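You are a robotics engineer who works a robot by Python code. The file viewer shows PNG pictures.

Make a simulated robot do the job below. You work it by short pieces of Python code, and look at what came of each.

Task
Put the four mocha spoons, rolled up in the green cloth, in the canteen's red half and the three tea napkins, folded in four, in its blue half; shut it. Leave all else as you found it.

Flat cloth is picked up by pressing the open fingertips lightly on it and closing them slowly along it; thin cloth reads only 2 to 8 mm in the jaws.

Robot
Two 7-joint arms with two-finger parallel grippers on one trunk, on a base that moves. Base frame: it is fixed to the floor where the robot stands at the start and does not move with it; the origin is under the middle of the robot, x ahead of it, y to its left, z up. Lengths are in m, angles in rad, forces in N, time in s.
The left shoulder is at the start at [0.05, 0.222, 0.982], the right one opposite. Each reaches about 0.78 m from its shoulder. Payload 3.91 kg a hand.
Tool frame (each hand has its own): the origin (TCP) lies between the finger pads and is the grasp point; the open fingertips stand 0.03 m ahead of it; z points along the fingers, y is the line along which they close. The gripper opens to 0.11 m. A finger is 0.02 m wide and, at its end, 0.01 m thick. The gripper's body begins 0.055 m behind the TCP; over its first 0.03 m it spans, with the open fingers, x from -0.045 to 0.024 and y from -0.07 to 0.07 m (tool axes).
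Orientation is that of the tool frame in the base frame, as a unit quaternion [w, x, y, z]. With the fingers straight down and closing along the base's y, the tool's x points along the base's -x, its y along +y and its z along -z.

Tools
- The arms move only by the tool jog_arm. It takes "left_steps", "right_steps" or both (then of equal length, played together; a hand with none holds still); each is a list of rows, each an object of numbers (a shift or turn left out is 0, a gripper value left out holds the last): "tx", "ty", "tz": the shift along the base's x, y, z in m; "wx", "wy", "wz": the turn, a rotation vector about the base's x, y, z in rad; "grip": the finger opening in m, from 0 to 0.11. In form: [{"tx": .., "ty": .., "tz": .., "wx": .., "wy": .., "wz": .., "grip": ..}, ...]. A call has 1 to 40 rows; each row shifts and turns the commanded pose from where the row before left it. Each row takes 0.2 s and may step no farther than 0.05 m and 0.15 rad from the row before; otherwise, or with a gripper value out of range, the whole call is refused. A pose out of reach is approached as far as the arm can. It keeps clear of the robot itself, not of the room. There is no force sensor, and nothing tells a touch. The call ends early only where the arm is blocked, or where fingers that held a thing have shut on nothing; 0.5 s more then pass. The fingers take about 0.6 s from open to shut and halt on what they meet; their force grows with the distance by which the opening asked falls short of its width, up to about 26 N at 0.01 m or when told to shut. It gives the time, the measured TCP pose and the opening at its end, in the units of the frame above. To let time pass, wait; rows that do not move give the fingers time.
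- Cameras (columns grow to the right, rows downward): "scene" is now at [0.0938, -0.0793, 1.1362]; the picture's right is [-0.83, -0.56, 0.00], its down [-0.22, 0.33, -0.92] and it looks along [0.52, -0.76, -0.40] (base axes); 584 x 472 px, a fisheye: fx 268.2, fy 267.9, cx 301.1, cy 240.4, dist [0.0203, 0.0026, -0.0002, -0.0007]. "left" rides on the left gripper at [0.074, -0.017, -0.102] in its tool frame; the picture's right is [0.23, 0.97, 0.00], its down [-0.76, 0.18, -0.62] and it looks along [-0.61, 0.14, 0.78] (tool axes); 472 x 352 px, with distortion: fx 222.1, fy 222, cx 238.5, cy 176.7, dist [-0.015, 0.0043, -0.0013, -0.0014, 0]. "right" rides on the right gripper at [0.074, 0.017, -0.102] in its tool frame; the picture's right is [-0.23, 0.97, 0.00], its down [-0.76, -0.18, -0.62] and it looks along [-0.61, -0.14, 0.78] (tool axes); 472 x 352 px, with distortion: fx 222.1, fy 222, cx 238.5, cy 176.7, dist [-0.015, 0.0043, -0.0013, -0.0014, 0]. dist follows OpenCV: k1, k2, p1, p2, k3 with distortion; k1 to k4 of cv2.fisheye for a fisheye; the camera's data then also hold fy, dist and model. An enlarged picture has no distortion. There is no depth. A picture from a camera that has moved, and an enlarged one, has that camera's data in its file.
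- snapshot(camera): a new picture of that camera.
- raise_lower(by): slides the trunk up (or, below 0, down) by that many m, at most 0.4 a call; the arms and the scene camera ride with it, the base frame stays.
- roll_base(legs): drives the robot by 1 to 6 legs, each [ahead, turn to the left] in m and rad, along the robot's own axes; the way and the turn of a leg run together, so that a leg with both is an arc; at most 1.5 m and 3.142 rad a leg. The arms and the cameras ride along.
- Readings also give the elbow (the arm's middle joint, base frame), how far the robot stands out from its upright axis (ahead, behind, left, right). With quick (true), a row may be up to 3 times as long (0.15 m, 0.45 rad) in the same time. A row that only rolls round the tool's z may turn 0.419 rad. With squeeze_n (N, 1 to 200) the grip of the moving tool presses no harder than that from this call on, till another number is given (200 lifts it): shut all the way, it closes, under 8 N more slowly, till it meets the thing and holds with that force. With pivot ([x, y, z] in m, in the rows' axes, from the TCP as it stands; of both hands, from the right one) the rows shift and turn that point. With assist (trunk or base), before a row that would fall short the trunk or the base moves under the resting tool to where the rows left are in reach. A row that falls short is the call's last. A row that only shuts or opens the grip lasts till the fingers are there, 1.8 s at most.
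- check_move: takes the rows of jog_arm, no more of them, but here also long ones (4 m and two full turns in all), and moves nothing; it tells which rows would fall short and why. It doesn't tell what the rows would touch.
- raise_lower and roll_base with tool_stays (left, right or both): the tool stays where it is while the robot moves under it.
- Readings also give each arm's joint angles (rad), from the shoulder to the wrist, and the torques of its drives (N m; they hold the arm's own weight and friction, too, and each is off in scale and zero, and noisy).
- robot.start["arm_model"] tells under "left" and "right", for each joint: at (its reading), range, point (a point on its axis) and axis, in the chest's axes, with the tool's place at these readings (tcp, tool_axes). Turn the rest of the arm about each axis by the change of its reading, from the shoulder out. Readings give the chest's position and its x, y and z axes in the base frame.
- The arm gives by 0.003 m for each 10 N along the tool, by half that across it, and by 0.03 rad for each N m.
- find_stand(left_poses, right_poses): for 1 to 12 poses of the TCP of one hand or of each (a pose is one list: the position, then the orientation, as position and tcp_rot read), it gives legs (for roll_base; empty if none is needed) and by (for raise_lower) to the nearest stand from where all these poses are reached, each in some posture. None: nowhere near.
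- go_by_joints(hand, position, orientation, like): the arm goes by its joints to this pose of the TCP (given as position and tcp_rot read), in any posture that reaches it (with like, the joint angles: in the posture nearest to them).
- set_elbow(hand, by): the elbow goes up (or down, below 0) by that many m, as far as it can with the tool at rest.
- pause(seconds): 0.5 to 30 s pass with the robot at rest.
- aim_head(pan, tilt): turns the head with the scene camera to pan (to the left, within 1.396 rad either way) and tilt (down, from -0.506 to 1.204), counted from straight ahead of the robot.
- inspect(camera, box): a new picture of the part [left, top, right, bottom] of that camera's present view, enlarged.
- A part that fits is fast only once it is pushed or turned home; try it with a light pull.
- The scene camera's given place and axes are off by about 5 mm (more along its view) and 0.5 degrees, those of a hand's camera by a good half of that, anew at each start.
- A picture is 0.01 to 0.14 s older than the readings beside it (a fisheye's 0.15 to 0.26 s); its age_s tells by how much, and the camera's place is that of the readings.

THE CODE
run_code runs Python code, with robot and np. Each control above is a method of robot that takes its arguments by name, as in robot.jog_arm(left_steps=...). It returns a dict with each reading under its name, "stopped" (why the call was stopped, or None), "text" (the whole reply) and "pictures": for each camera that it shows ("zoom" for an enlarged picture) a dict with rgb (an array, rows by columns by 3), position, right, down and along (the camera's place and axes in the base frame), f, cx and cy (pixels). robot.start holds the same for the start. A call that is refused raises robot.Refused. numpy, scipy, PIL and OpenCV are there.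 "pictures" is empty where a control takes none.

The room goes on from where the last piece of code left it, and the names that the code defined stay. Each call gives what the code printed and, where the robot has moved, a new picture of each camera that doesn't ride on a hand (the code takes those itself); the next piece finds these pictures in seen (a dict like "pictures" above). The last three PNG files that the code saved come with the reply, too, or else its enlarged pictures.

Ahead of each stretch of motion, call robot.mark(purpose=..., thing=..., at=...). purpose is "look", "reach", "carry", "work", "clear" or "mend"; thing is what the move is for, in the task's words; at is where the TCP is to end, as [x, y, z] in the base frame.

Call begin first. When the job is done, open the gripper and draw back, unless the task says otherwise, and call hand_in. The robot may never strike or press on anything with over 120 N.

Request:
begin()

```text
The code runs in /workdir/runs/start0.
t: 0.0
left_position: [0.4021, -0.0349, 1.0788]
left_tcp_rot: [0.0, -0.001, 1.0, 0.0]
left_finger_gap: 0.1099
left_joint angles: [2.443, -0.012, -1.897, 1.086, 2.48, -1.738, 1.03]
left_joint torques: [15.35, 3.06, 2.15, -3.76, 0.05, -0.08, 0.05]
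left_elbow: [0.246, 0.2, 1.205]
right_position: [0.3147, -0.4821, 1.0889]
right_tcp_rot: [0.0, 0.0, 1.0, 0.0]
right_finger_gap: 0.1099
right_joint angles: [2.536, -0.094, 1.733, 1.391, 0.618, 1.702, 1.862]
right_joint torques: [8.17, -4.09, -2.69, -4.03, -0.06, 0.08, -0.01]
right_elbow: [0.222, -0.214, 1.225]
trunk travel left (down, up): [-0.224, 0.259]
robot x, y, heading: [-0.0019, -0.0022, 0.001]
stands out: [0.45, 0.29, 0.29, 0.55]
chest position: [0.0, -0.0, 0.9818]
chest axes: [[1.0, 0.0, 0.0], [0.0, 1.0, 0.0], [0.0, 0.0, 1.0]]
head pan, tilt: [-0.974, 0.408]
at 0 s; pictures: scene
```

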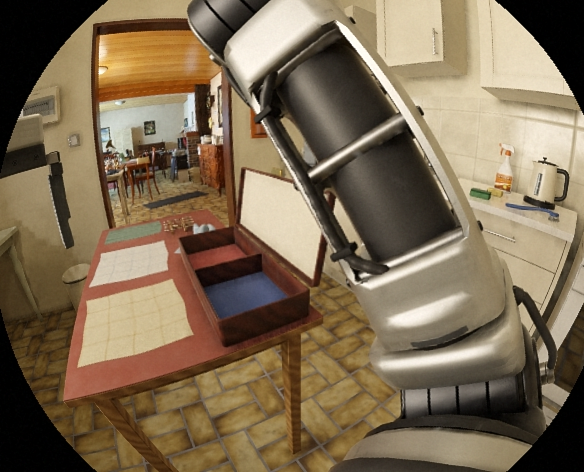

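```python
import json
from PIL import Image
print(robot.start.keys())
print(robot.start["arm_model"])
p=robot.start["pictures"]["scene"]
print({k:v for k,v in p.items() if k!='rgb'})
r=robot.inspect(camera="scene", box=[50,150,350,420])
print(r["text"])
z=r["pictures"]["zoom"]; print({k:v for k,v in z.items() if k!='rgb'}, z['rgb'].shape)
Image.fromarray(z['rgb']).save('z0.png')
for c in ['left','right']:
    r=robot.snapshot(camera=c); Image.fromarray(r['pictures'][c]['rgb']).save(c+'.png')
```

```text
dict_keys(['stopped', 'text', 't', 'left_position', 'left_tcp_rot', 'left_finger_gap', 'left_joint angles', 'left_joint torques', 'left_elbow', 'right_position', 'right_tcp_rot', 'right_finger_gap', 'right_joint angles', 'right_joint torques', 'right_elbow', 'trunk travel left (down, up)', 'robot x, y, heading', 'stands out', 'chest position', 'chest axes', 'head pan, tilt', 'pictures', 'arm_model'])
{'left': {'at': [2.44276, -0.01257, -1.89665, 1.08612, 2.47959, -1.73852, 1.02887], 'range': [[-1.15192, 2.96706], [-0.40143, 2.56563], [-2.56563, 2.56563], [0.03491, 2.51327], [-2.86234, 2.86234], [-2.00713, 2.00713], [-3.00197, 3.00197]], 'point': [[0.05, 0.1578, 0.0], [0.05, 0.2222, 0.0], [0.1074, 0.2211, 0.0683], [0.2462, 0.1995, 0.2235], [0.3023, 0.1304, 0.2544], [0.4022, -0.035, 0.287], [0.4021, -0.0349, 0.232]], 'axis': [[0.0, -1.0, 0.0], [-0.7656, 0.0, 0.6433], [-0.6433, 0.0126, -0.7655], [0.7279, 0.32, -0.6064], [-0.5097, 0.8441, -0.1664], [-0.8561, -0.5169, 0.0004], [0.0006, -0.0002, 1.0]], 'slides': [False, False, False, False, False, False, False], 'tcp': [0.402, -0.0349, 0.097], 'tool_axes': [[-1.0, -0.0013, 0.0006], [-0.0013, 1.0, 0.0002], [-0.0006, 0.0002, -1.0]]}, 'right': {'at': [2.53614, -0.0939, 1.73329, 1.39103, 0.6182, 1.70205, 1.86174], 'range': [[-1.15192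, 2.96706], [-0.40143, 2.56563], [-2.56563, 2.56563], [0.03491, 2.51327], [-2.86234, 2.86234], [-2.00713, 2.00713], [-3.00197, 3.00197]], 'point': [[0.05, -0.1578, 0.0], [0.05, -0.2222, 0.0], [0.1006, -0.2139, 0.0731], [0.2223, -0.214, 0.2433], [0.259, -0.2962, 0.2715], [0.3146, -0.4822, 0.2971], [0.3146, -0.4822, 0.2421]], 'axis': [[0.0, -1.0, 0.0], [0.8223, 0.0, -0.5691], [0.5666, 0.0937, 0.8186], [0.8028, 0.161, -0.5741], [0.2839, -0.9499, 0.1306], [0.9581, 0.2864, 0.0007], [0.0006, 0.0005, -1.0]], 'slides': [False, False, False, False, False, False, False], 'tcp': [0.3147, -0.4821, 0.1071], 'tool_axes': [[-1.0, 0.0005, -0.0006], [0.0005, 1.0, 0.0005], [0.0006, 0.0005, -1.0]]}}
{'position': array([ 0.0938, -0.0793,  1.1362]), 'right': array([-0.8275, -0.5614,  0.    ]), 'down': array([-0.2227,  0.3282, -0.918 ]), 'along': array([ 0.5154, -0.7597, -0.3966]), 'f': 268.2, 'cx': 301.1, 'cy': 240.4, 'fy': 267.9, 'dist': array([ 0.0203,  0.0026, -0.0002, -0.0007]), 'model': 'fisheye', 'age_s': 0.187}
0.82 times; it has an f, cx and cy of its own
{'position': array([ 0.0938, -0.0793,  1.1362]), 'right': array([-0.8275, -0.5614,  0.    ]), 'down': array([-0.2227,  0.3282, -0.918 ]), 'along': array([ 0.5154, -0.7597, -0.3966]), 'f': 220.8, 'cx': 473.4, 'cy': 110.2, 'age_s': 0.187} (584, 584, 3)
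at 0 s; pictures: z0.png, left.png, right.png
```

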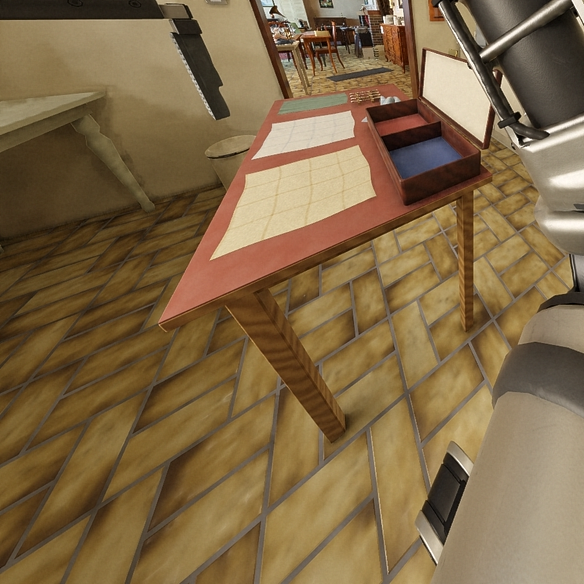

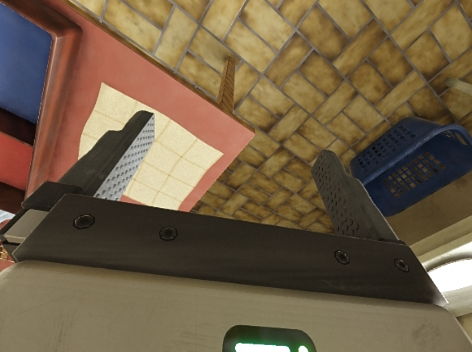

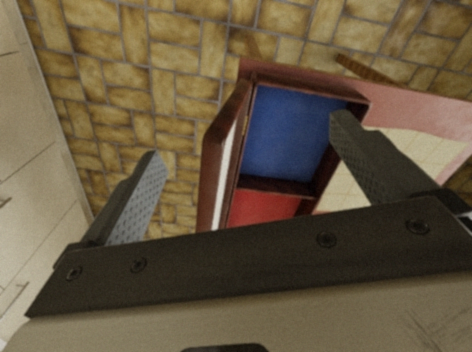

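```python
import cv2
def zoom(cam, box, name):
    r=robot.inspect(camera=cam, box=box)
    z=r["pictures"]["zoom"]
    Image.fromarray(z['rgb']).save(name)
    print(name, r['text'].split('\n')[0], {k:(np.round(v,4) if k!='model' else v) for k,v in z.items() if k!='rgb'}, z['rgb'].shape)
    return z
z1=zoom('scene',[90,190,260,290],'z1.png')
z2=zoom('scene',[150,195,230,255],'z2.png')
z3=zoom('scene',[165,160,345,350],'z3.png')
```

```text
z1.png 2.58 times; it has an f, cx and cy of its own {'position': array([ 0.0938, -0.0793,  1.1362]), 'right': array([-0.8275, -0.5614,  0.    ]), 'down': array([-0.2227,  0.3282, -0.918 ]), 'along': array([ 0.5154, -0.7597, -0.3966]), 'f': np.float64(691.9), 'cx': np.float64(690.5), 'cy': np.float64(293.1), 'age_s': np.float64(0.187)} (584, 584, 3)
z2.png 6.02 times; it has an f, cx and cy of its own {'position': array([ 0.0938, -0.0793,  1.1362]), 'right': array([-0.8275, -0.5614,  0.    ]), 'down': array([-0.2227,  0.3282, -0.918 ]), 'along': array([ 0.5154, -0.7597, -0.3966]), 'f': np.float64(1615.4), 'cx': np.float64(1022.2), 'cy': np.float64(396.4), 'age_s': np.float64(0.187)} (584, 584, 3)
z3.png 2.69 times; it has an f, cx and cy of its own {'position': array([ 0.0938, -0.0793,  1.1362]), 'right': array([-0.8275, -0.5614,  0.    ]), 'down': array([-0.2227,  0.3282, -0.918 ]), 'along': array([ 0.5154, -0.7597, -0.3966]), 'f': np.float64(720.2), 'cx': np.float64(440.3), 'cy': np.float64(242.8), 'age_s': np.float64(0.187)} (584, 584, 3)
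at 0 s; pictures: z1.png, z2.png, z3.png
```

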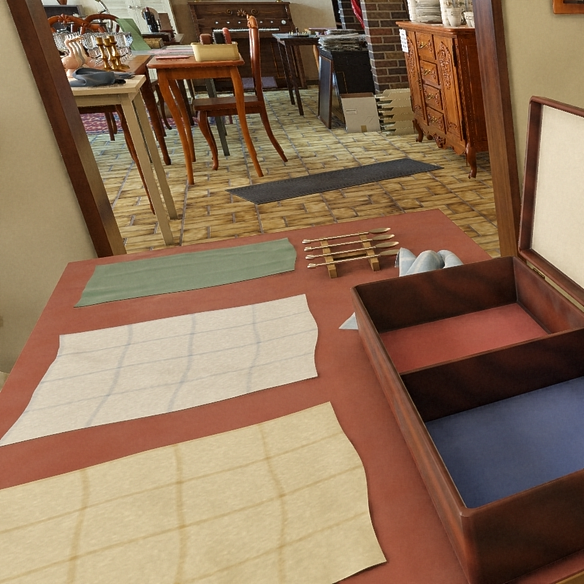

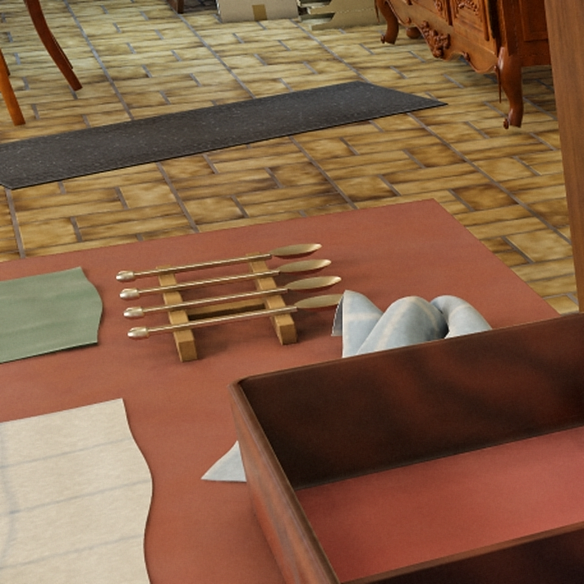

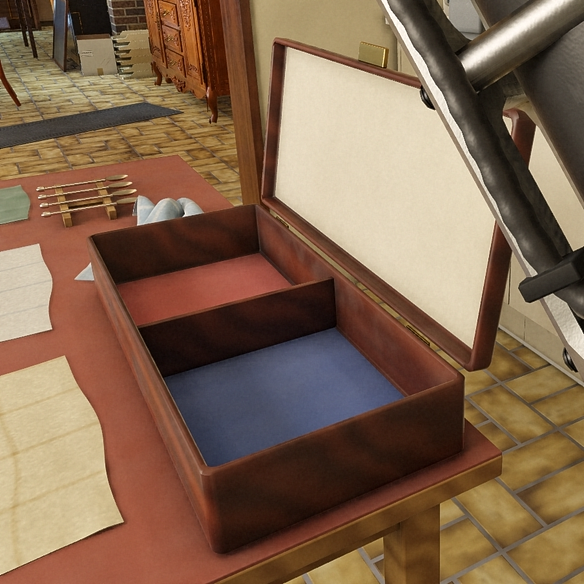

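```python
from scipy.spatial.transform import Rotation as Rot
np.set_printoptions(precision=4, suppress=True, linewidth=160)
def ray(p,u,v):
    fx=p['f']; fy=p.get('fy',fx)
    K=np.array([[fx,0,p['cx']],[0,fy,p['cy']],[0,0,1.]])
    pt=np.array([[[u,v]]],float)
    if p.get('model')=='fisheye':
        x=(u-p['cx'])/fx; y=(v-p['cy'])/fy
        td=np.hypot(x,y); k=p['dist']; th=td
        for _ in range(20):
            th=td/(1+k[0]*th**2+k[1]*th**4+k[2]*th**6+k[3]*th**8)
        d=np.array([np.sin(th)*x/max(td,1e-9),np.sin(th)*y/max(td,1e-9),np.cos(th)])
    elif 'dist' in p:
        n=cv2.undistortPoints(pt,K,np.array(p['dist'],float))[0,0]; d=np.array([n[0],n[1],1])
    else:
        d=np.array([(u-p['cx'])/fx,(v-p['cy'])/fy,1])
    w=d[0]*np.array(p['right'])+d[1]*np.array(p['down'])+d[2]*np.array(p['along'])
    return np.array(p['position'],float), w/np.linalg.norm(w)
def onz(p,u,v,z):
    o,d=ray(p,u,v); return o+d*(z-o[2])/d[2]
def proj(p,P):
    P=np.atleast_2d(np.array(P,float))-np.array(p['position'])
    c=np.stack([P@np.array(p['right']),P@np.array(p['down']),P@np.array(p['along'])],1)
    fx=p['f']; fy=p.get('fy',fx)
    if p.get('model')=='fisheye':
        r=np.hypot(c[:,0],c[:,1]); th=np.arctan2(r,c[:,2]); k=p['dist']
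        td=th*(1+k[0]*th**2+k[1]*th**4+k[2]*th**6+k[3]*th**8)
        x=c[:,0]/np.maximum(r,1e-9)*td; y=c[:,1]/np.maximum(r,1e-9)*td
    else:
        x=c[:,0]/c[:,2]; y=c[:,1]/c[:,2]
        if 'dist' in p:
            k1,k2,p1,p2,k3=p['dist']; r2=x*x+y*y; s=1+k1*r2+k2*r2**2+k3*r2**3
            x,y=x*s+2*p1*x*y+p2*(r2+2*x*x), y*s+p1*(r2+2*y*y)+2*p2*x*y
    return np.stack([fx*x+p['cx'],fy*y+p['cy']],1)
def tri(obs):
    A=np.zeros((3,3)); b=np.zeros(3); R=[]
    for p,u,v in obs:
        o,d=ray(p,u,v); M=np.eye(3)-np.outer(d,d); A+=M; b+=M@o; R.append((o,M))
    X=np.linalg.solve(A,b)
    return X,[round(float(np.linalg.norm(M@(X-o))),4) for o,M in R]
def snap(c,name=None):
    p=robot.snapshot(camera=c)['pictures'][c]
    if name: Image.fromarray(p['rgb']).save(name)
    return p
S0=robot.start['pictures']['scene']; L0=snap('left'); R0=snap('right')
print(tri([(S0,65,402),(L0,255,131)]))
print(tri([(S0,323,313),(R0,240,58)]))
print(tri([(z,211,259),(L0,224,153)]) if False else '')
print(tri([(S0,77,366),(L0,224,153)]))
print(tri([(S0,193,335),(L0,103,82)]))
zz=zoom('scene',[0,200,200,472],'z1.png')
zz=zoom('left',[250,0,472,222],'z2.png')
```

```text
(array([0.5315, 0.0283, 0.7533]), [0.0029, 0.0029])
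(array([ 0.3138, -0.4813,  0.7694]), [0.0037, 0.0037])

(array([ 0.5957, -0.0269,  0.7611]), [0.004, 0.004])
(array([ 0.5013, -0.2735,  0.7494]), [0.0024, 0.0024])
z1.png 0.90 times; it has an f, cx and cy of its own {'position': array([ 0.0938, -0.0793,  1.1362]), 'right': array([-0.8275, -0.5614,  0.    ]), 'down': array([-0.2227,  0.3282, -0.918 ]), 'along': array([ 0.5154, -0.7597, -0.3966]), 'f': np.float64(242.5), 'cx': np.float64(519.9), 'cy': np.float64(63.8), 'age_s': np.float64(0.187)} (584, 584, 3)
z2.png 1.56 times; it has an f, cx and cy of its own {'position': array([ 0.3277, -0.0521,  1.1816]), 'right': array([-0.2275,  0.9737, -0.0004]), 'down': array([0.7616, 0.1782, 0.6231]), 'along': array([ 0.6067,  0.1414, -0.7822]), 'f': np.float64(346.1), 'cx': np.float64(92.5), 'cy': np.float64(278.4), 'age_s': np.float64(0.035)} (351, 472, 3)
at 0 s; pictures: z1.png, z2.png
```

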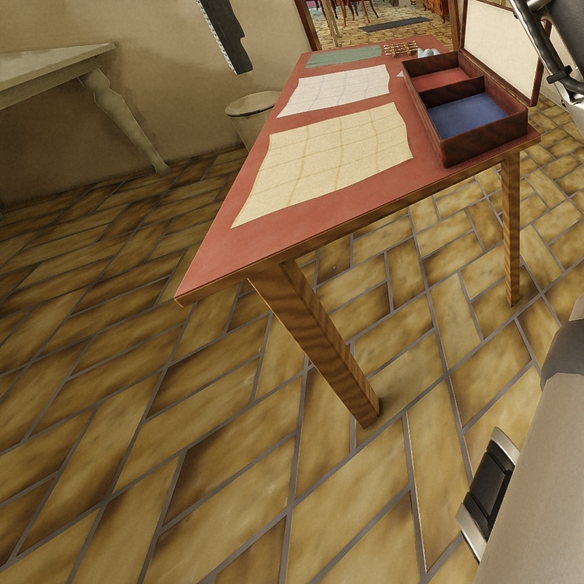

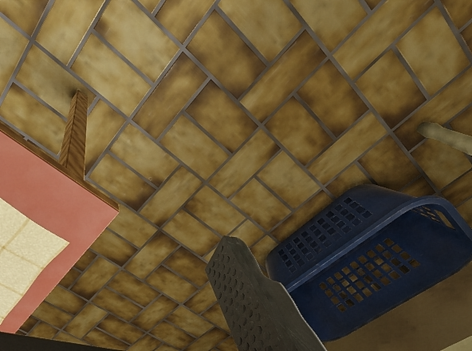

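```python
ZT=0.755
def topview(p,x0,x1,y0,y1,z,res=0.002,name=None,grid=0.1):
    # picture: up = +x, left = +y
    xs=np.arange(x1,x0,-res); ys=np.arange(y1,y0,-res)
    X,Y=np.meshgrid(xs,ys,indexing='ij')
    P=np.stack([X.ravel(),Y.ravel(),np.full(X.size,z)],1)
    uv=proj(p,P).astype(np.float32)
    front=((P-np.array(p['position']))@np.array(p['along'])>-0.3 if p.get('model')=='fisheye' else (P-np.array(p['position']))@np.array(p['along'])>0.01)
    uv[~front]=-10
    im=cv2.remap(p['rgb'],uv[:,0].reshape(X.shape),uv[:,1].reshape(X.shape),cv2.INTER_CUBIC)
    im=np.ascontiguousarray(im)
    if grid:
        for gx in np.arange(np.ceil(x0/grid)*grid,x1,grid):
            r_=int(round((x1-gx)/res)); cv2.line(im,(0,r_),(8,r_),(0,255,255),1); cv2.putText(im,'%.2f'%gx,(9,r_+4),0,0.35,(0,255,255),1)
            for gy in np.arange(np.ceil(y0/grid)*grid,y1,grid):
                c_=int(round((y1-gy)/res)); cv2.drawMarker(im,(c_,r_),(0,255,255),cv2.MARKER_CROSS,5,1)
        for gy in np.arange(np.ceil(y0/grid)*grid,y1,grid):
            c_=int(round((y1-gy)/res)); cv2.putText(im,'%.2f'%gy,(c_-14,10),0,0.35,(0,255,255),1)
    if name: Image.fromarray(im).save(name)
    return im
_=topview(S0,0,1.8,-1.4,0.4,ZT,0.002,'top.png')
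for n,(u,v) in dict(a=(65,402),b=(323,313),c=(103,231),d=(208,209)).items(): print(n,onz(S0,u,v,ZT))
for n,(u,v) in dict(c=(68,263),d=(437,209)).items(): print(n,onz(z1,u,v,ZT))
_=topview(S0,-0.5,3,-2.5,1,0,0.004,'floor.png',grid=0.5)
```

```text
a [0.5295 0.0248 0.755 ]
b [ 0.3185 -0.4977  0.755 ]
c [ 1.4438 -0.368   0.755 ]
d [ 1.2237 -0.8791  0.755 ]
c [ 1.4507 -0.3667  0.755 ]
d [ 1.2248 -0.8736  0.755 ]
at 0 s; pictures: top.png, floor.png
```

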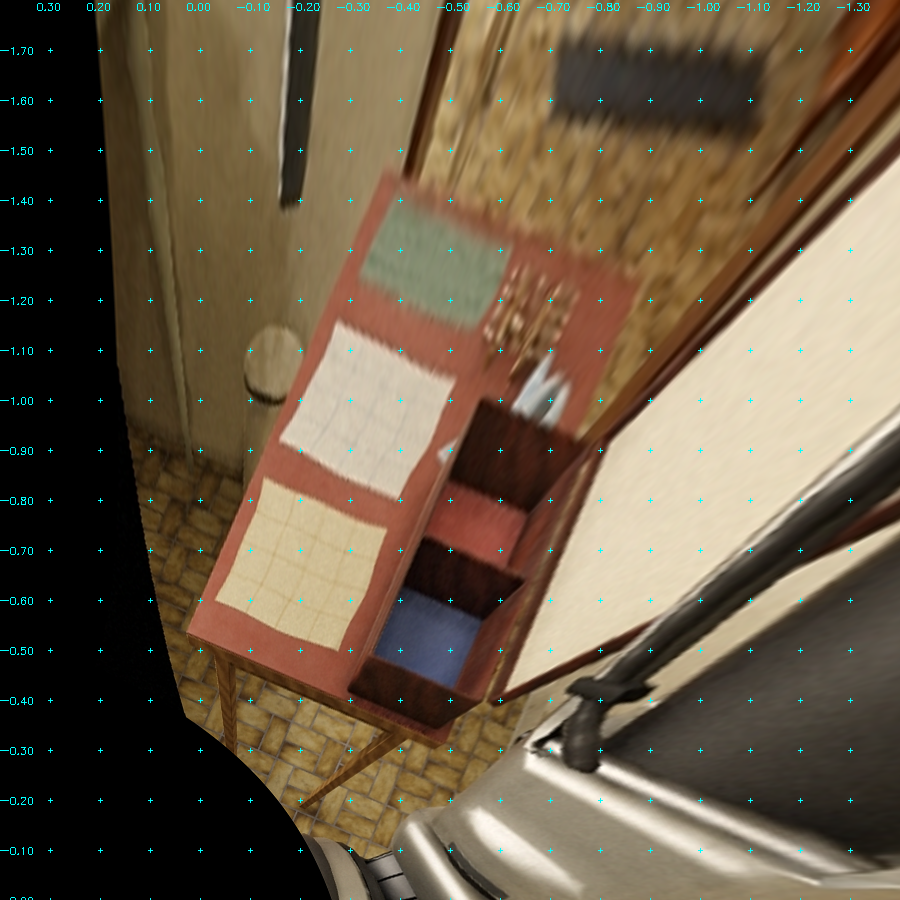

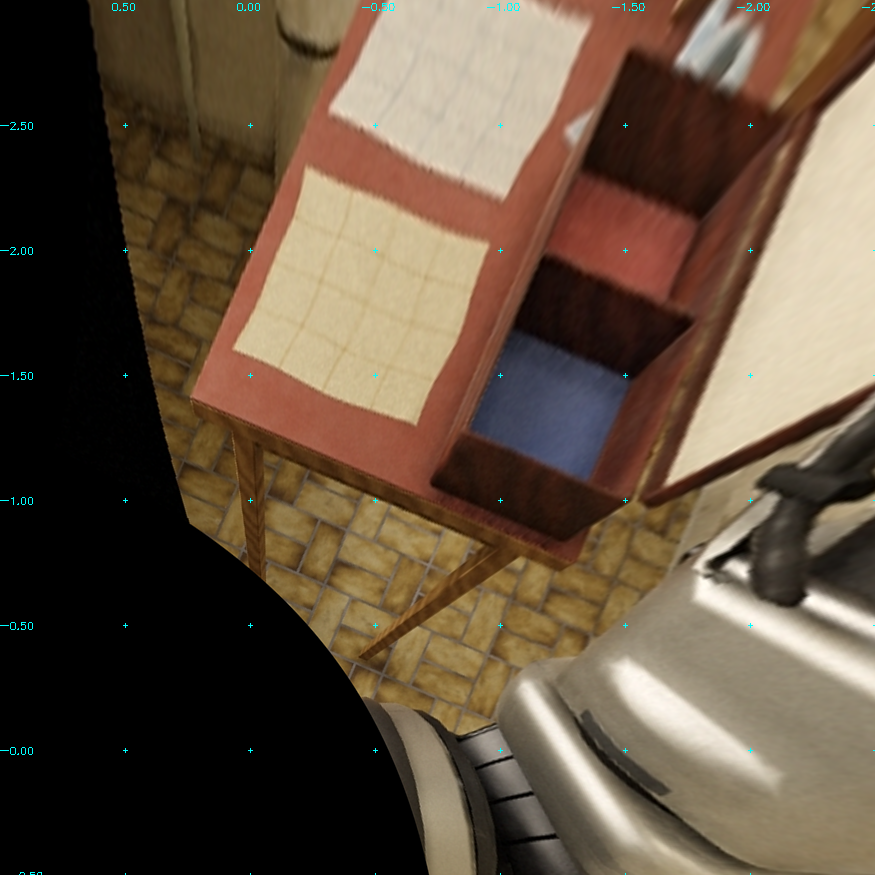

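```python
robot.mark(purpose="look", thing="floor in front of the table", at=[0.4021,-0.0349,1.0788])
r=robot.aim_head(pan=0.35, tilt=0.6)
print(r['text'])
S1=snap('scene')
_=topview(S1,-0.5,3,-1.5,2.5,0,0.005,'floor.png',grid=0.5)
```

```text
t: 1.9
left_position: [0.4021, -0.0349, 1.0788]
left_tcp_rot: [0.0, -0.001, 1.0, 0.0]
left_finger_gap: 0.1099
left_joint angles: [2.443, -0.012, -1.897, 1.086, 2.48, -1.738, 1.028]
left_joint torques: [15.01, 3.11, 1.91, -4.12, 0.03, -0.04, -0.01]
left_elbow: [0.246, 0.2, 1.205]
right_position: [0.3147, -0.4821, 1.0889]
right_tcp_rot: [0.0, 0.0, 1.0, 0.0]
right_finger_gap: 0.1099
right_joint angles: [2.536, -0.094, 1.733, 1.391, 0.618, 1.702, 1.862]
right_joint torques: [7.84, -3.95, -2.72, -3.98, -0.05, 0.07, -0.02]
right_elbow: [0.222, -0.214, 1.225]
trunk travel left (down, up): [-0.224, 0.259]
robot x, y, heading: [-0.0019, -0.0022, 0.001]
stands out: [0.45, 0.29, 0.29, 0.55]
chest position: [0.0, -0.0, 0.9818]
chest axes: [[1.0, 0.0, 0.0], [0.0, 1.0, 0.0], [0.0, 0.0, 1.0]]
head pan, tilt: [0.349, 0.6]
at 2 s; pictures: scene, floor.png
```

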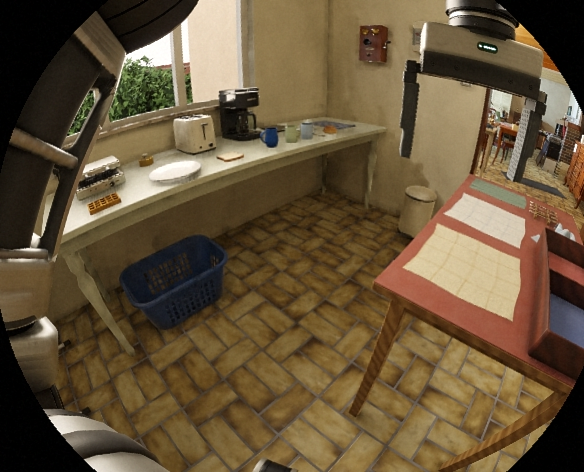

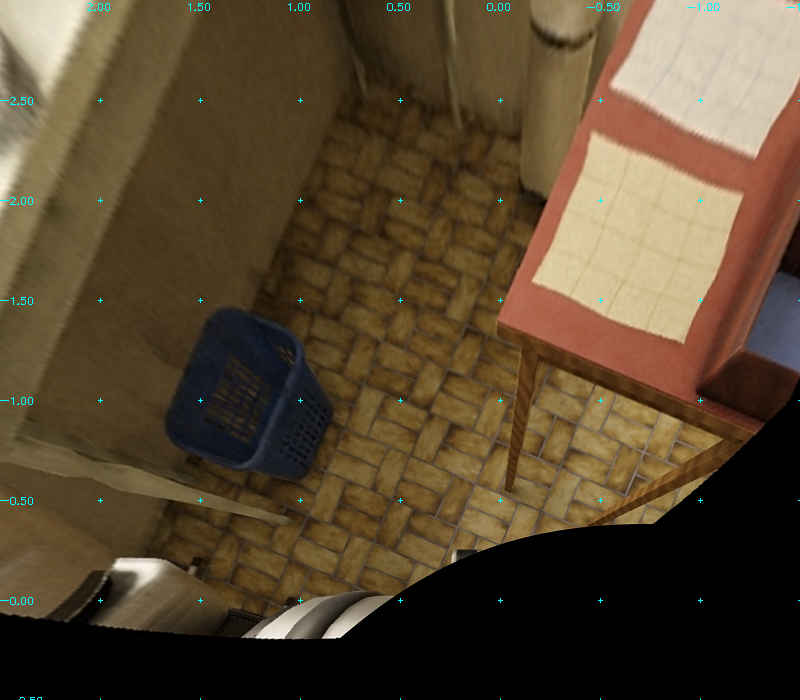

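```python
r=robot.aim_head(pan=0.0, tilt=1.15)
S2=snap('scene')
print({k:v for k,v in S2.items() if k!='rgb'})
zr=zoom('right',[170,40,390,250],'z1.png')
```

```text
{'position': array([0.101 , 0.    , 1.0751]), 'right': array([ 0.0011, -1.    ,  0.    ]), 'down': array([-0.9133, -0.001 , -0.4074]), 'along': array([ 0.4074,  0.0005, -0.9133]), 'f': 268.2, 'cx': 301.1, 'cy': 240.4, 'fy': 267.9, 'dist': array([ 0.0203,  0.0026, -0.0002, -0.0007]), 'model': 'fisheye', 'age_s': 0.196}
z1.png 1.65 times; it has an f, cx and cy of its own {'position': array([ 0.241 , -0.4648,  1.1918]), 'right': array([0.2286, 0.9735, 0.    ]), 'down': array([ 0.7607, -0.1786,  0.624 ]), 'along': array([ 0.6075, -0.1427, -0.7814]), 'f': np.float64(367.3), 'cx': np.float64(165.8), 'cy': np.float64(227.8), 'age_s': np.float64(0.048)} (351, 472, 3)
at 3 s; pictures: scene, z1.png
```

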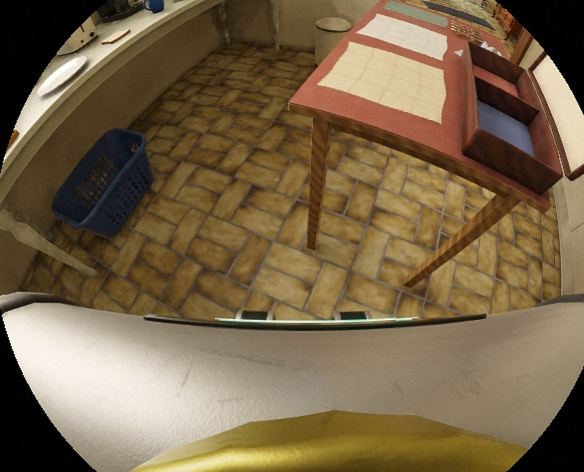

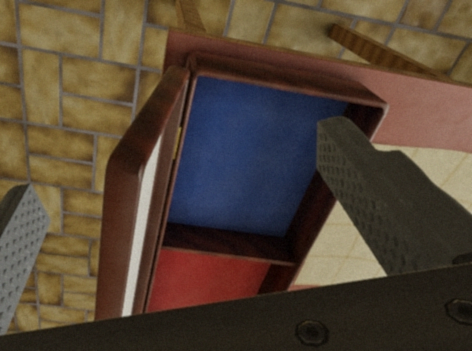

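```python
print('lid top near',tri([(z3,528,113),(zr,118,160)]))
print('box rim near-front',tri([(z3,205,474),(zr,386,106)]))
print('box rim near-back',tri([(z3,464,376),(zr,190,62)]))
print('corner a',tri([(S0,65,402),(L0,255,131),(S2,289,102),(S1,374,282)]))
A0=np.array([0.5305,0.027]); C0=np.array([1.447,-0.367])
U=(C0-A0)/np.linalg.norm(C0-A0); V=np.array([U[1],-U[0]])
print(U,V,np.degrees(np.arctan2(V[1],V[0])))
def T(P): P=np.array(P); return np.r_[(P[:2]-A0)@V,(P[:2]-A0)@U,P[2:]]
print('robot',T([0,0]))
for n,p,uv,z in [('leg',S2,(312,249),0),('leg2',S2,(406,287),0),('oleg',S2,(97,275),0),('oleg',S1,(133,353),0),('oleg far',S1,(366,210),0),('basket',S1,(222,298),0),('basket',S1,(165,328),0),('bin',S1,(410,235),0),('otab',S1,(388,128),0.76),('otab',S1,(62,238),0.76),('basket rim',S1,(225,258),0.25),('basket rim',S1,(150,303),0.25)]:
    print(n,T(onz(p,*uv,z)))
for z in (0.1,0.2,0.3): print(onz(S2,238,312,z),onz(S2,270,312,z),onz(S2,368,312,z))
print(tri([(S2,238,312),(S1,254,462)]))
zz=zoom('scene',[215,280,395,340],'z1.png')
```

```text
lid top near (array([ 0.3185, -0.5098,  1.0249]), [0.0038, 0.0038])
box rim near-front (array([ 0.4145, -0.2863,  0.8326]), [0.0053, 0.0053])
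box rim near-back (array([ 0.3347, -0.4644,  0.8321]), [0.0008, 0.0008])
corner a (array([0.5276, 0.0256, 0.7597]), [0.0028, 0.0043, 0.0024, 0.0018])
[ 0.9187 -0.3949] [-0.3949 -0.9187] -113.26269237908612
robot [ 0.2343 -0.4767]
leg [0.064  0.0376 0.    ]
leg2 [0.5061 0.0333 0.    ]
oleg [-0.8693 -0.5297  0.    ]
oleg [-0.8896 -0.5284  0.    ]
oleg far [-0.8713  1.577   0.    ]
basket [-0.8924  0.0696  0.    ]
basket [-0.9243 -0.303   0.    ]
bin [-0.3805  1.4719  0.    ]
otab [-0.7859  1.6318  0.76  ]
otab [-0.7772 -0.5147  0.76  ]
basket rim [-0.8963  0.1482  0.25  ]
basket rim [-0.8729 -0.3144  0.25  ]
[0.2462 0.2329 0.1   ] [0.2498 0.1135 0.1   ] [ 0.2462 -0.247   0.1   ]
[0.2313 0.2091 0.2   ] [0.2346 0.1019 0.2   ] [ 0.2313 -0.2217  0.2   ]
[0.2164 0.1852 0.3   ] [0.2193 0.0902 0.3   ] [ 0.2164 -0.1964  0.3   ]
(array([0.1872, 0.1536, 0.4647]), [0.009, 0.009])
z1.png 2.99 times; it has an f, cx and cy of its own {'position': array([0.101 , 0.    , 1.0751]), 'right': array([ 0.0011, -1.    ,  0.    ]), 'down': array([-0.9133, -0.001 , -0.4074]), 'along': array([ 0.4074,  0.0005, -0.9133]), 'f': np.float64(800.9), 'cx': np.float64(278.3), 'cy': np.float64(69.9), 'age_s': np.float64(0.196)} (584, 584, 3)
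at 3 s; pictures: z1.png
```

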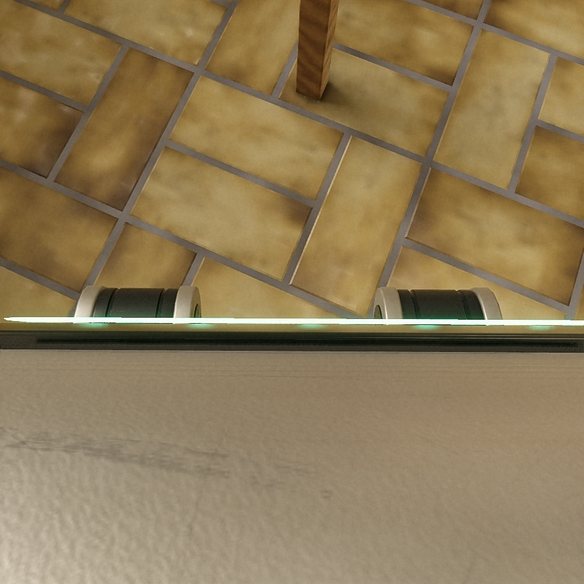

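```python
from scipy.optimize import least_squares
AM=robot.start['arm_model']
def fk(side,q,full=False):
    m=AM[side]; R=np.eye(3); t=np.zeros(3); pts=[]
    for i in range(7):
        p=np.array(m['point'][i]); a=np.array(m['axis'][i]); a=a/np.linalg.norm(a)
        pts.append(R@p+t)
        Ri=Rot.from_rotvec(a*(q[i]-m['at'][i])).as_matrix()
        t=R@(p-Ri@p)+t; R=R@Ri
    tcp=R@np.array(m['tcp'])+t; Rt=R@np.array(m['tool_axes']).T
    return (tcp,Rt,np.array(pts)) if full else (tcp,Rt)
def quat(R): x,y,z,w=Rot.from_matrix(R).as_quat(); return [float(w),float(x),float(y),float(z)]
def q2R(q): return Rot.from_quat([q[1],q[2],q[3],q[0]]).as_matrix()
RT=np.array([[V[0],U[0],0],[V[1],U[1],0],[0,0,1.]])  # table -> base
OT=np.array([A0[0],A0[1],0])
def W(P): return RT@np.array(P,float)+OT
DOWN=np.diag([-1.,1,-1])
def ori(yaw=0,pitch=0,roll=0):
    # table frame. yaw about z (deg), pitch>0: fingers point forward, roll>0: fingers point left (before yaw)
    return (Rot.from_euler('z',yaw,degrees=True)*Rot.from_euler('x',roll,degrees=True)*Rot.from_euler('y',-pitch,degrees=True)).as_matrix()@DOWN
def pose(P,R): return [float(v) for v in W(P)]+quat(RT@R)
def legs_end(x,y,h,legs):
    for d,t in legs:
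        if abs(t)<1e-6: x+=d*np.cos(h); y+=d*np.sin(h)
        else:
            x+=d/t*(np.sin(h+t)-np.sin(h)); y+=-d/t*(np.cos(h+t)-np.cos(h))
        h+=t
    return x,y,h
for lp,rp in [([pose([0.05,0.92,0.785],ori()),pose([0.28,0.92,0.785],ori()),pose([0.42,0.85,0.8],ori())],[pose([0.05,0.78,0.785],ori()),pose([0.28,0.78,0.785],ori())]),
              ([pose([0.43,0.33,0.8],ori()),pose([0.05,0.33,0.785],ori())],[pose([0.43,0.13,0.8],ori()),pose([0.05,0.1,0.785],ori())]),
              ([pose([0.43,0.7,0.8],ori())],[pose([0.43,0.3,0.8],ori())])]:
    r=robot.find_stand(left_poses=lp,right_poses=rp); print(r['text'])
    if r.get('legs'):
        x,y,h=legs_end(-0.0019,-0.0022,0.001,r['legs']); print(T([x,y]),np.degrees(h)+113.26)
```

```text
legs: None
by: None
legs: None
by: None
legs: [[0.0, -0.942], [1.0201, 0.0], [0.0, -0.628]]
by: 0.1
[0.7572 0.4   ] 23.362921943973845
at 3 s; pictures: scene
```

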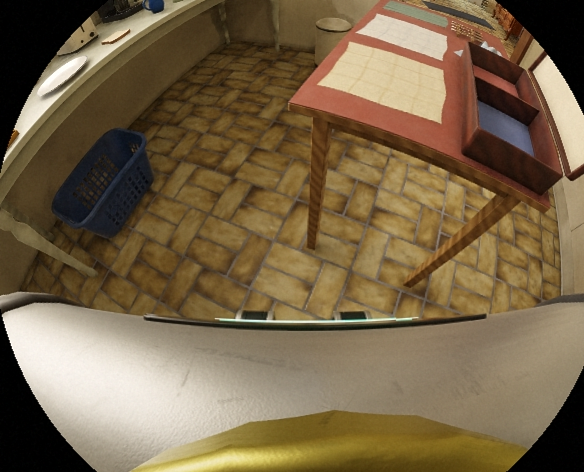

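```python
h0=np.radians(113.26)+0.001
t1=np.pi-h0
legs=[[0,t1],[0.184,0],[0.44*np.pi/2,-np.pi/2],[0.647,0],[0.06*np.pi/2,-np.pi/2]]
x,y,h=0.2343,-0.4767,h0
for l in legs:
    x,y,h=legs_end(x,y,h,[l]); print(round(x,3),round(y,3),round(np.degrees(h),1))
xe,ye,he=legs_end(-0.0019,-0.0022,0.001,legs)
tl=np.array([xe,ye])+Rot.from_euler('z',he).as_matrix()[:2,:2]@np.array([0.404,-0.033])
robot.mark(purpose="reach", thing="mocha spoons and green cloth (drive to the table's front)", at=[float(tl[0]),float(tl[1]),1.22])
r=robot.raise_lower(by=0.14); print(r['stopped'],r['chest position'],r['left_position'],r['right_position'])
r=robot.roll_base(legs=[[float(a),float(b)] for a,b in legs]); print(r['text'])
x,y,h=r['robot x, y, heading']; print(T([x,y]),np.degrees(h)+113.26)
```

```text
0.234 -0.477 180.0
0.05 -0.477 180.0
-0.39 -0.037 90.0
-0.39 0.61 90.0
-0.33 0.67 0.0
None [0.0001, -0.0, 1.1219] [0.4024, -0.0346, 1.2178] [0.3153, -0.482, 1.2282]
t: 21.1
left_position: [1.0925, -0.3091, 1.2189]
left_tcp_rot: [0.0, 0.835, 0.55, 0.0]
left_finger_gap: 0.1099
left_joint angles: [2.442, -0.012, -1.894, 1.086, 2.478, -1.738, 1.03]
left_joint torques: [14.55, 2.79, 1.93, -4.28, 0.0, -0.21, 0.0]
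left_elbow: [1.37, -0.259, 1.345]
right_position: [0.7174, -0.0508, 1.2285]
right_tcp_rot: [0.0, 0.836, 0.548, 0.0]
right_finger_gap: 0.1099
right_joint angles: [2.534, -0.096, 1.73, 1.395, 0.621, 1.702, 1.859]
right_joint torques: [7.78, -4.27, -2.77, -3.94, -0.05, 0.09, -0.02]
right_elbow: [1.0, -0.073, 1.3649]
trunk travel left (down, up): [-0.364, 0.119]
robot x, y, heading: [1.2888, 0.0433, -1.982]
stands out: [0.45, 0.29, 0.29, 0.55]
chest position: [1.2846, 0.0461, 1.1219]
chest axes: [[-0.3977, -0.9175, -0.0001], [0.9175, -0.3977, 0.0], [-0.0001, 0.0, 1.0]]
head pan, tilt: [0.002, 1.152]
cut short: leg 3
[-0.3145  0.6902] -0.3002349949291556
at 21 s; pictures: scene
```

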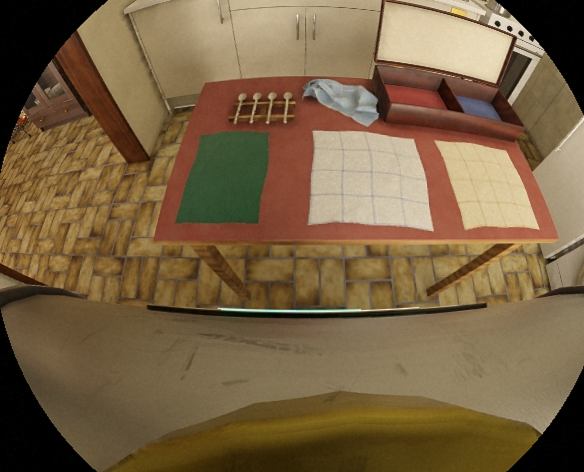

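```python
print(r['stopped'], {k:v for k,v in r.items() if 'short' in k})
S3=snap('scene')
def TP(p):
    q=dict(p); q['position']=RT.T@(np.array(p['position'])-OT)
    for k in ('right','down','along'): q[k]=RT.T@np.array(p[k])
    return q
def tzoom(cam,box,name=None):
    z=robot.inspect(camera=cam, box=[int(b) for b in box])["pictures"]["zoom"]
    if name: Image.fromarray(z['rgb']).save(name)
    return TP(z)
def tsnap(c,name=None): return TP(snap(c,name))
S3t=TP(S3); print(S3t['position'])
_=topview(S3t,-0.1,0.7,-0.1,1.1,0.757,0.00125,'top.png')
za=tzoom('scene',[215,70,315,140],'z1.png')
zb=tzoom('scene',[290,60,400,140],'z2.png')
```

```text
None {'cut short': 'leg 3'}
[-0.2144  0.685   1.2152]
at 21 s; pictures: top.png, z1.png, z2.png
```

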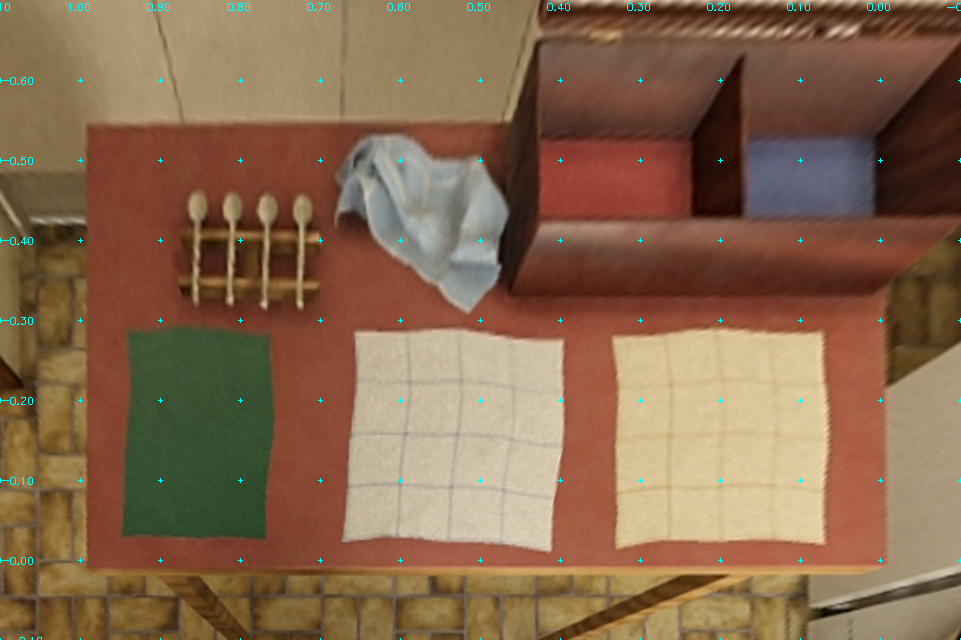

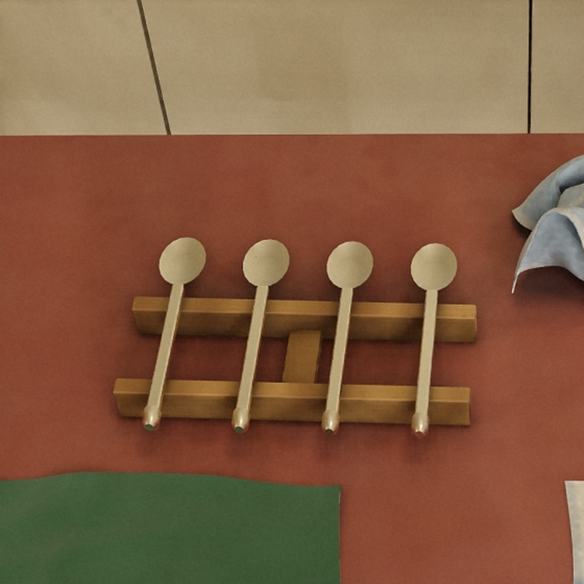

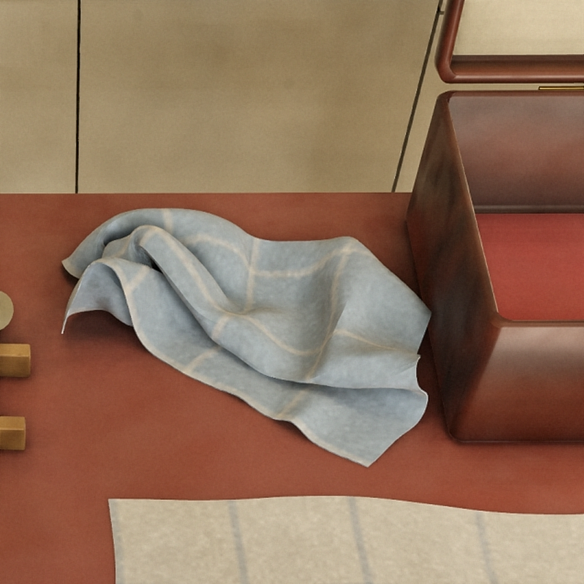

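```python
ST=r
x0,y0,h0=ST['robot x, y, heading']
def fs(lp,rp):
    kw={}
    if lp: kw['left_poses']=lp
    if rp: kw['right_poses']=rp
    r=robot.find_stand(**kw); print(r['text'].replace('\n',' '))
    if r.get('legs'):
        x,y,h=legs_end(x0,y0,h0,r['legs']); print('   ->',T([x,y]),np.degrees(h)+113.26)
fs([pose([0.36,0.85,0.8],ori()),pose([0.05,0.85,0.785],ori(90))],None)
fs([pose([0.45,0.85,0.8],ori())],[pose([0.45,0.5,0.8],ori())])
fs([pose([0.55,0.85,0.8],ori())],[pose([0.55,0.5,0.8],ori())])
fs([pose([0.65,0.85,0.8],ori())],[pose([0.65,0.5,0.8],ori())])
for s in ('left','right'):
    q=np.array(ST[s+'_joint angles']); t,R=fk(s,q)
    Rc=np.array(ST['chest axes']).T
    print(s,Rc@t+ST['chest position'],ST[s+'_position'])
```

```text
legs: [[0.0, -0.464], [0.1677, 0.0], [0.0, 0.464]] by: 0.0
   -> [-0.1649  0.6144] -0.30023499492916983
legs: [[1.05, 0.0]] by: 0.0
   -> [0.7355 0.6848] -0.3002349949291556
legs: [[1.05, 0.0]] by: 0.0
   -> [0.7355 0.6848] -0.3002349949291556
legs: [[1.2, 0.0]] by: 0.0
   -> [0.8855 0.684 ] -0.3002349949291556
left [ 1.0924 -0.3087  1.2192] [1.0925, -0.3091, 1.2189]
right [ 0.7176 -0.0507  1.2285] [0.7174, -0.0508, 1.2285]
at 21 s; pictures: scene
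```

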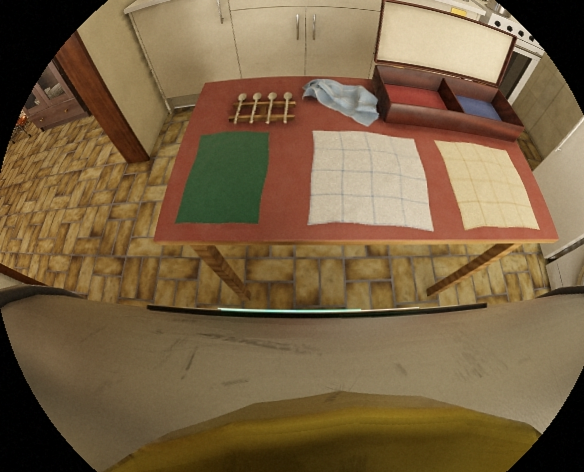

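```python
def upd(r):
    global ST
    if 'left_position' in r: ST=r
    return r
def cur(side):
    return RT.T@(np.array(ST[side+'_position'])-OT), RT.T@q2R(ST[side+'_tcp_rot'])
def chestT():
    return RT.T@(np.array(ST['chest position'])-OT), RT.T@np.array(ST['chest axes']).T
def ik(side,P,R,q0,chest=None,wq=0.01):
    c,Rc=chest if chest is not None else chestT()
    Pc=Rc.T@(np.array(P)-c); Rr=Rc.T@R
    rg=np.array(AM[side]['range'])
    q0=np.clip(q0,rg[:,0]+0.021,rg[:,1]-0.021)
    def f(q):
        t,Rt=fk(side,q)
        return np.r_[(t-Pc)*10,Rot.from_matrix(Rt@Rr.T).as_rotvec()*2,wq*(q-q0)]
    s=least_squares(f,q0,bounds=(rg[:,0]+0.02,rg[:,1]-0.02))
    e=f(s.x); pts=fk(side,s.x,True)[2]
    return s.x,np.linalg.norm(e[:3])/10,np.linalg.norm(e[3:6])/2,Rc@pts[3]+c
print(chestT()); print(cur('left'),cur('right'))
def chain(side,seq,q,chest=None,n=6,start=None):
    P0,R0=start if start is not None else seq[0]
    for P,R in seq:
        rv=Rot.from_matrix(R@R0.T).as_rotvec(); worst=0
        for s in np.linspace(0,1,n+1)[1:]:
            q,e,er,el=ik(side,np.array(P0)+(np.array(P)-P0)*s,Rot.from_rotvec(rv*s).as_matrix()@R0,q,chest); worst=max(worst,e+0.1*er)
        print(np.round(P,3),'q',np.round(q,2),'err %.3f'%worst,'elbow',np.round(el,2))
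        P0,R0=np.array(P),R
    return q
def lean(a,yaw):  # closing along X (yaw +-90), fingers pointing forward by a degrees
    return Rot.from_euler('y',-a,degrees=True).as_matrix()@ori(yaw)
qL=np.array(ST['left_joint angles']); qR=np.array(ST['right_joint angles'])
for yaw in (90,-90):
    print('yaw',yaw)
    chain('left',[([0.33,0.85,0.81],ori(0,25)),([0.09,0.857,0.80],ori(yaw,25)),([0.04,0.857,0.785],lean(0,yaw)),([0.04,0.857,0.785],lean(50,yaw)),([0.09,0.857,0.8],lean(0,yaw)),([0.13,0.857,0.80],lean(-50,yaw)),([0.2,0.857,0.80],lean(-50,yaw))],qL,start=cur('left'))
```

```text
(array([-0.3154,  0.6853,  1.1219]), array([[ 1.    ,  0.003 ,  0.    ],
       [-0.003 ,  1.    , -0.0001],
       [-0.0001,  0.    ,  1.    ]]))
(array([0.0868, 0.6491, 1.2189]), array([[-1.    , -0.0001,  0.    ],
       [-0.0001,  1.    ,  0.    ],
       [ 0.    ,  0.    , -1.    ]])) (array([-0.0023,  0.2024,  1.2285]), array([[-1.    ,  0.0043,  0.    ],
       [ 0.0043,  1.    ,  0.    ],
       [ 0.    ,  0.    , -1.    ]]))
yaw 90
[0.33 0.85 0.81] q [ 1.64  0.24 -2.37  0.97  1.77 -0.65  0.79] err 0.000 elbow [0.03 0.96 1.13]
[0.09  0.857 0.8  ] q [ 1.89  0.16 -2.54  1.75  1.72 -1.07  2.95] err 0.000 elbow [0.02 0.94 1.2 ]
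[0.04  0.857 0.785] q [ 1.81  0.6  -2.42  2.03  1.42 -0.85  2.97] err 0.001 elbow [-0.02  1.06  1.17]
[0.04  0.857 0.785] q [ 0.31  0.9  -1.21  2.31 -0.28 -1.33  2.98] err 0.000 elbow [-0.2   1.13  0.93]
[0.09  0.857 0.8  ] q [ 0.74  0.67 -0.96  1.86  0.98 -1.75  2.51] err 0.000 elbow [-0.09  1.08  0.95]
[0.13  0.857 0.8  ] q [ 1.29  0.14 -1.88  0.48  2.04 -1.99  1.92] err 0.000 elbow [0.02 0.93 1.03]
[0.2   0.857 0.8  ] q [ 1.33 -0.04 -2.54  0.14  2.61 -1.94  1.7 ] err 0.048 elbow [0.02 0.88 1.04]
yaw -90
[0.33 0.85 0.81] q [ 1.64  0.24 -2.37  0.97  1.77 -0.65  0.79] err 0.000 elbow [0.03 0.96 1.13]
[0.09  0.857 0.8  ] q [ 1.67  0.88 -2.23  1.84  1.86 -0.67 -0.87] err 0.000 elbow [-0.06  1.13  1.13]
[0.04  0.857 0.785] q [ 1.79  0.62 -2.4   2.03  1.41 -0.87 -0.17] err 0.000 elbow [-0.02  1.07  1.16]
[0.04  0.857 0.785] q [ 1.41  0.68 -2.44  2.31 -0.08 -1.48  0.65] err 0.000 elbow [-0.03  1.08  1.07]
[0.09  0.857 0.8  ] q [ 1.72  0.65 -2.22  1.86  1.52 -1.   -0.38] err 0.000 elbow [-0.02  1.07  1.15]
[0.13  0.857 0.8  ] q [ 1.32  0.13 -2.04  0.48  2.19 -1.95 -1.24] err 0.000 elbow [0.02 0.93 1.04]
[0.2   0.857 0.8  ] q [ 1.33 -0.04 -2.54  0.14  2.61 -1.94 -1.44] err 0.048 elbow [0.02 0.88 1.04]
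at 21 s; pictures: none, as the robot has not moved
```

```python
from scipy.interpolate import PchipInterpolator, CubicHermiteSpline
from scipy.spatial.transform import Slerp
CMD={s:[*cur(s),0.11] for s in ('left','right')}
def resync():
    for s in CMD: CMD[s][0],CMD[s][1]=cur(s)
def _path(side,wps,ns):
    P0,R0,g0=CMD[side]
    Ps=[np.array(P0)]; Rs=[R0]; gs=[g0]
    for w in wps:
        Ps.append(np.array(w[0],float) if w[0] is not None else Ps[-1]); Rs.append(w[1] if w[1] is not None else Rs[-1]); gs.append(w[2] if len(w)>2 and w[2] is not None else gs[-1])
    t=np.r_[0,np.cumsum(ns)].astype(float); tt=np.arange(0,t[-1]+1)
    def sp(Y):
        Y=np.array(Y,float); d=PchipInterpolator(t,Y,axis=0).derivative()(t); d[0]*=0.3; d[-1]*=0.0
        return CubicHermiteSpline(t,Y,d,axis=0)(tt)
    P=sp(Ps)
    ang=np.r_[0,np.cumsum([max(1e-7,Rot.from_matrix(Rs[i+1]@Rs[i].T).magnitude()) for i in range(len(wps))])]
    R=Slerp(ang,Rot.from_matrix(np.array(Rs)))(np.clip(sp(ang),0,ang[-1])).as_matrix()
    g=np.clip(np.interp(tt,t,gs),0,0.11)
    return P,R,g
def plan(left=None,right=None,v=0.036,w=0.115,ns=None):
    arms={s:x for s,x in (('left',left),('right',right)) if x}
    n=len(next(iter(arms.values())))
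    auto=np.ones(n,int)
    for s,wps in arms.items():
        P,R,_=CMD[s]
        for i,wp in enumerate(wps):
            P1=np.array(wp[0],float) if wp[0] is not None else P; R1=wp[1] if wp[1] is not None else R
            auto[i]=max(auto[i],int(np.ceil(np.linalg.norm(P1-P)/v)),int(np.ceil(Rot.from_matrix(R1@R.T).magnitude()/w))); P,R=P1,R1
    if ns is not None: auto=np.array([a if b is None else b for a,b in zip(auto,ns)])
    for it in range(60):
        out={s:_path(s,wps,auto) for s,wps in arms.items()}; bad=set(); seg=np.repeat(np.arange(n),auto)
        for s,(P,R,g) in out.items():
            dp=np.linalg.norm(np.diff(P,axis=0),axis=1); dr=np.array([Rot.from_matrix(R[i+1]@R[i].T).magnitude() for i in range(len(R)-1)])
            bad|=set(seg[(dp>0.049)|(dr>0.147)])
        if not bad: break
        for b in bad: auto[b]+=1
    rows={}
    for s,(P,R,g) in out.items():
        rr=[]
        for i in range(len(P)-1):
            d=RT@(P[i+1]-P[i]); wv=RT@Rot.from_matrix(R[i+1]@R[i].T).as_rotvec()
            row=dict(tx=float(d[0]),ty=float(d[1]),tz=float(d[2]),wx=float(wv[0]),wy=float(wv[1]),wz=float(wv[2]))
            if abs(g[i+1]-g[i])>1e-9: row['grip']=float(g[i+1])
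            rr.append(row)
        rows[s]=rr
    return rows,out
def show(sides=('left','right')):
    for s in sides:
        P,R=cur(s)
        print(' ',s,'P',P,'dP',np.round((P-CMD[s][0])*1000,1),'dR %.3f'%Rot.from_matrix(R@CMD[s][1].T).magnitude(),'gap',ST[s+'_finger_gap'],'q',np.round(ST[s+'_joint angles'],2),'tau',ST[s+'_joint torques'])
def chk(left=None,right=None,**k):
    rows,out=plan(left,right,**k)
    n=len(next(iter(rows.values())))
    if n>40:
        rows,out=plan(left,right,v=0.049,w=0.147)
        rows={s:r[:40] for s,r in rows.items()}
    r=robot.check_move(**{s+'_steps':x for s,x in rows.items()}); print(n,'rows:',r['text']); return r
def go(left=None,right=None,v=0.036,w=0.115,ns=None,quiet=False,**kw):
    rows,out=plan(left,right,v,w,ns)
    n=len(next(iter(rows.values())))
    for a in range(0,n,40):
        r=upd(robot.jog_arm(**{s+'_steps':x[a:a+40] for s,x in rows.items()},**kw))
        b=min(a+40,n)
        for s,(P,R,g) in out.items(): CMD[s]=[P[b],R[b],float(g[b])]
        extra=[l for l in r['text'].split('\n') if not l.startswith(('t:','left_','right_','trunk tr','robot x','stands out','chest ','head pan'))]
        if extra: print('  !!',extra)
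        if r['stopped']:
            print('STOPPED',r['stopped']); show(rows.keys()); resync(); raise RuntimeError('stopped')
    if not quiet: print('t',r['t'],'rows',n); show(rows.keys())
    return r
def mark(purpose,thing,P): robot.mark(purpose=purpose,thing=thing,at=[float(x) for x in W(P)])
def grip(left=None,right=None,**kw):
    a={s+'_steps':[{'grip':float(g)}] for s,g in (('left',left),('right',right)) if g is not None}
    r=upd(robot.jog_arm(**a,**kw))
    for s,g in (('left',left),('right',right)):
        if g is not None: CMD[s][2]=g
    if r['stopped']: print('STOPPED',r['stopped'])
    show([k[:-6] for k in a]); return r
sp_px=[((183,238),(150,428)),((267,240),(240,430)),((350,242),(331,431)),((434,244),(420,434))]
for a,b in sp_px: print(onz(za,*a,0.783),onz(za,*b,0.781))
for uv in [(134,298),(477,306),(115,379),(470,388)]: print('rail top',onz(za,*uv,0.777))
for uv in [(120,417),(469,424)]: print('rail foot',onz(za,*uv,0.757))
wp=[([0.20,0.80,1.03],ori(0,14),0.06),([0.31,0.852,0.875],ori(0,25),0.032)]
chk(left=wp)
mark('reach','first mocha spoon',[0.34,0.852,0.805])
go(left=wp)
L1=tsnap('left','left.png')
```

```text
[0.4195 0.8433 0.783 ] [0.2913 0.8463 0.781 ]
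[0.4179 0.8016 0.783 ] [0.2899 0.8051 0.781 ]
[0.4163 0.7604 0.783 ] [0.2892 0.7635 0.781 ]
[0.4148 0.7189 0.783 ] [0.2872 0.7228 0.781 ]
rail top [0.3841 0.8651 0.777 ]
rail top [0.378  0.6975 0.777 ]
rail top [0.328  0.8677 0.777 ]
rail top [0.3217 0.7004 0.777 ]
rail foot [0.3266 0.8706 0.757 ]
rail foot [0.3216 0.7014 0.757 ]
14 rows: every row is in reach
  !! ["left joints allow a turn about the tool's z of: [3.84, -2.094]"]
t 24.4 rows 14
  left P [0.3102 0.8522 0.8747] dP [ 0.2  0.2 -0.3] dR 0.007 gap 0.0318 q [ 1.72  0.41 -2.13  1.21  1.54 -0.86  0.89] tau [21.72, -0.26, 3.22, -1.86, -0.37, 0.43, 0.08]
at 24 s; pictures: scene, left.png
```

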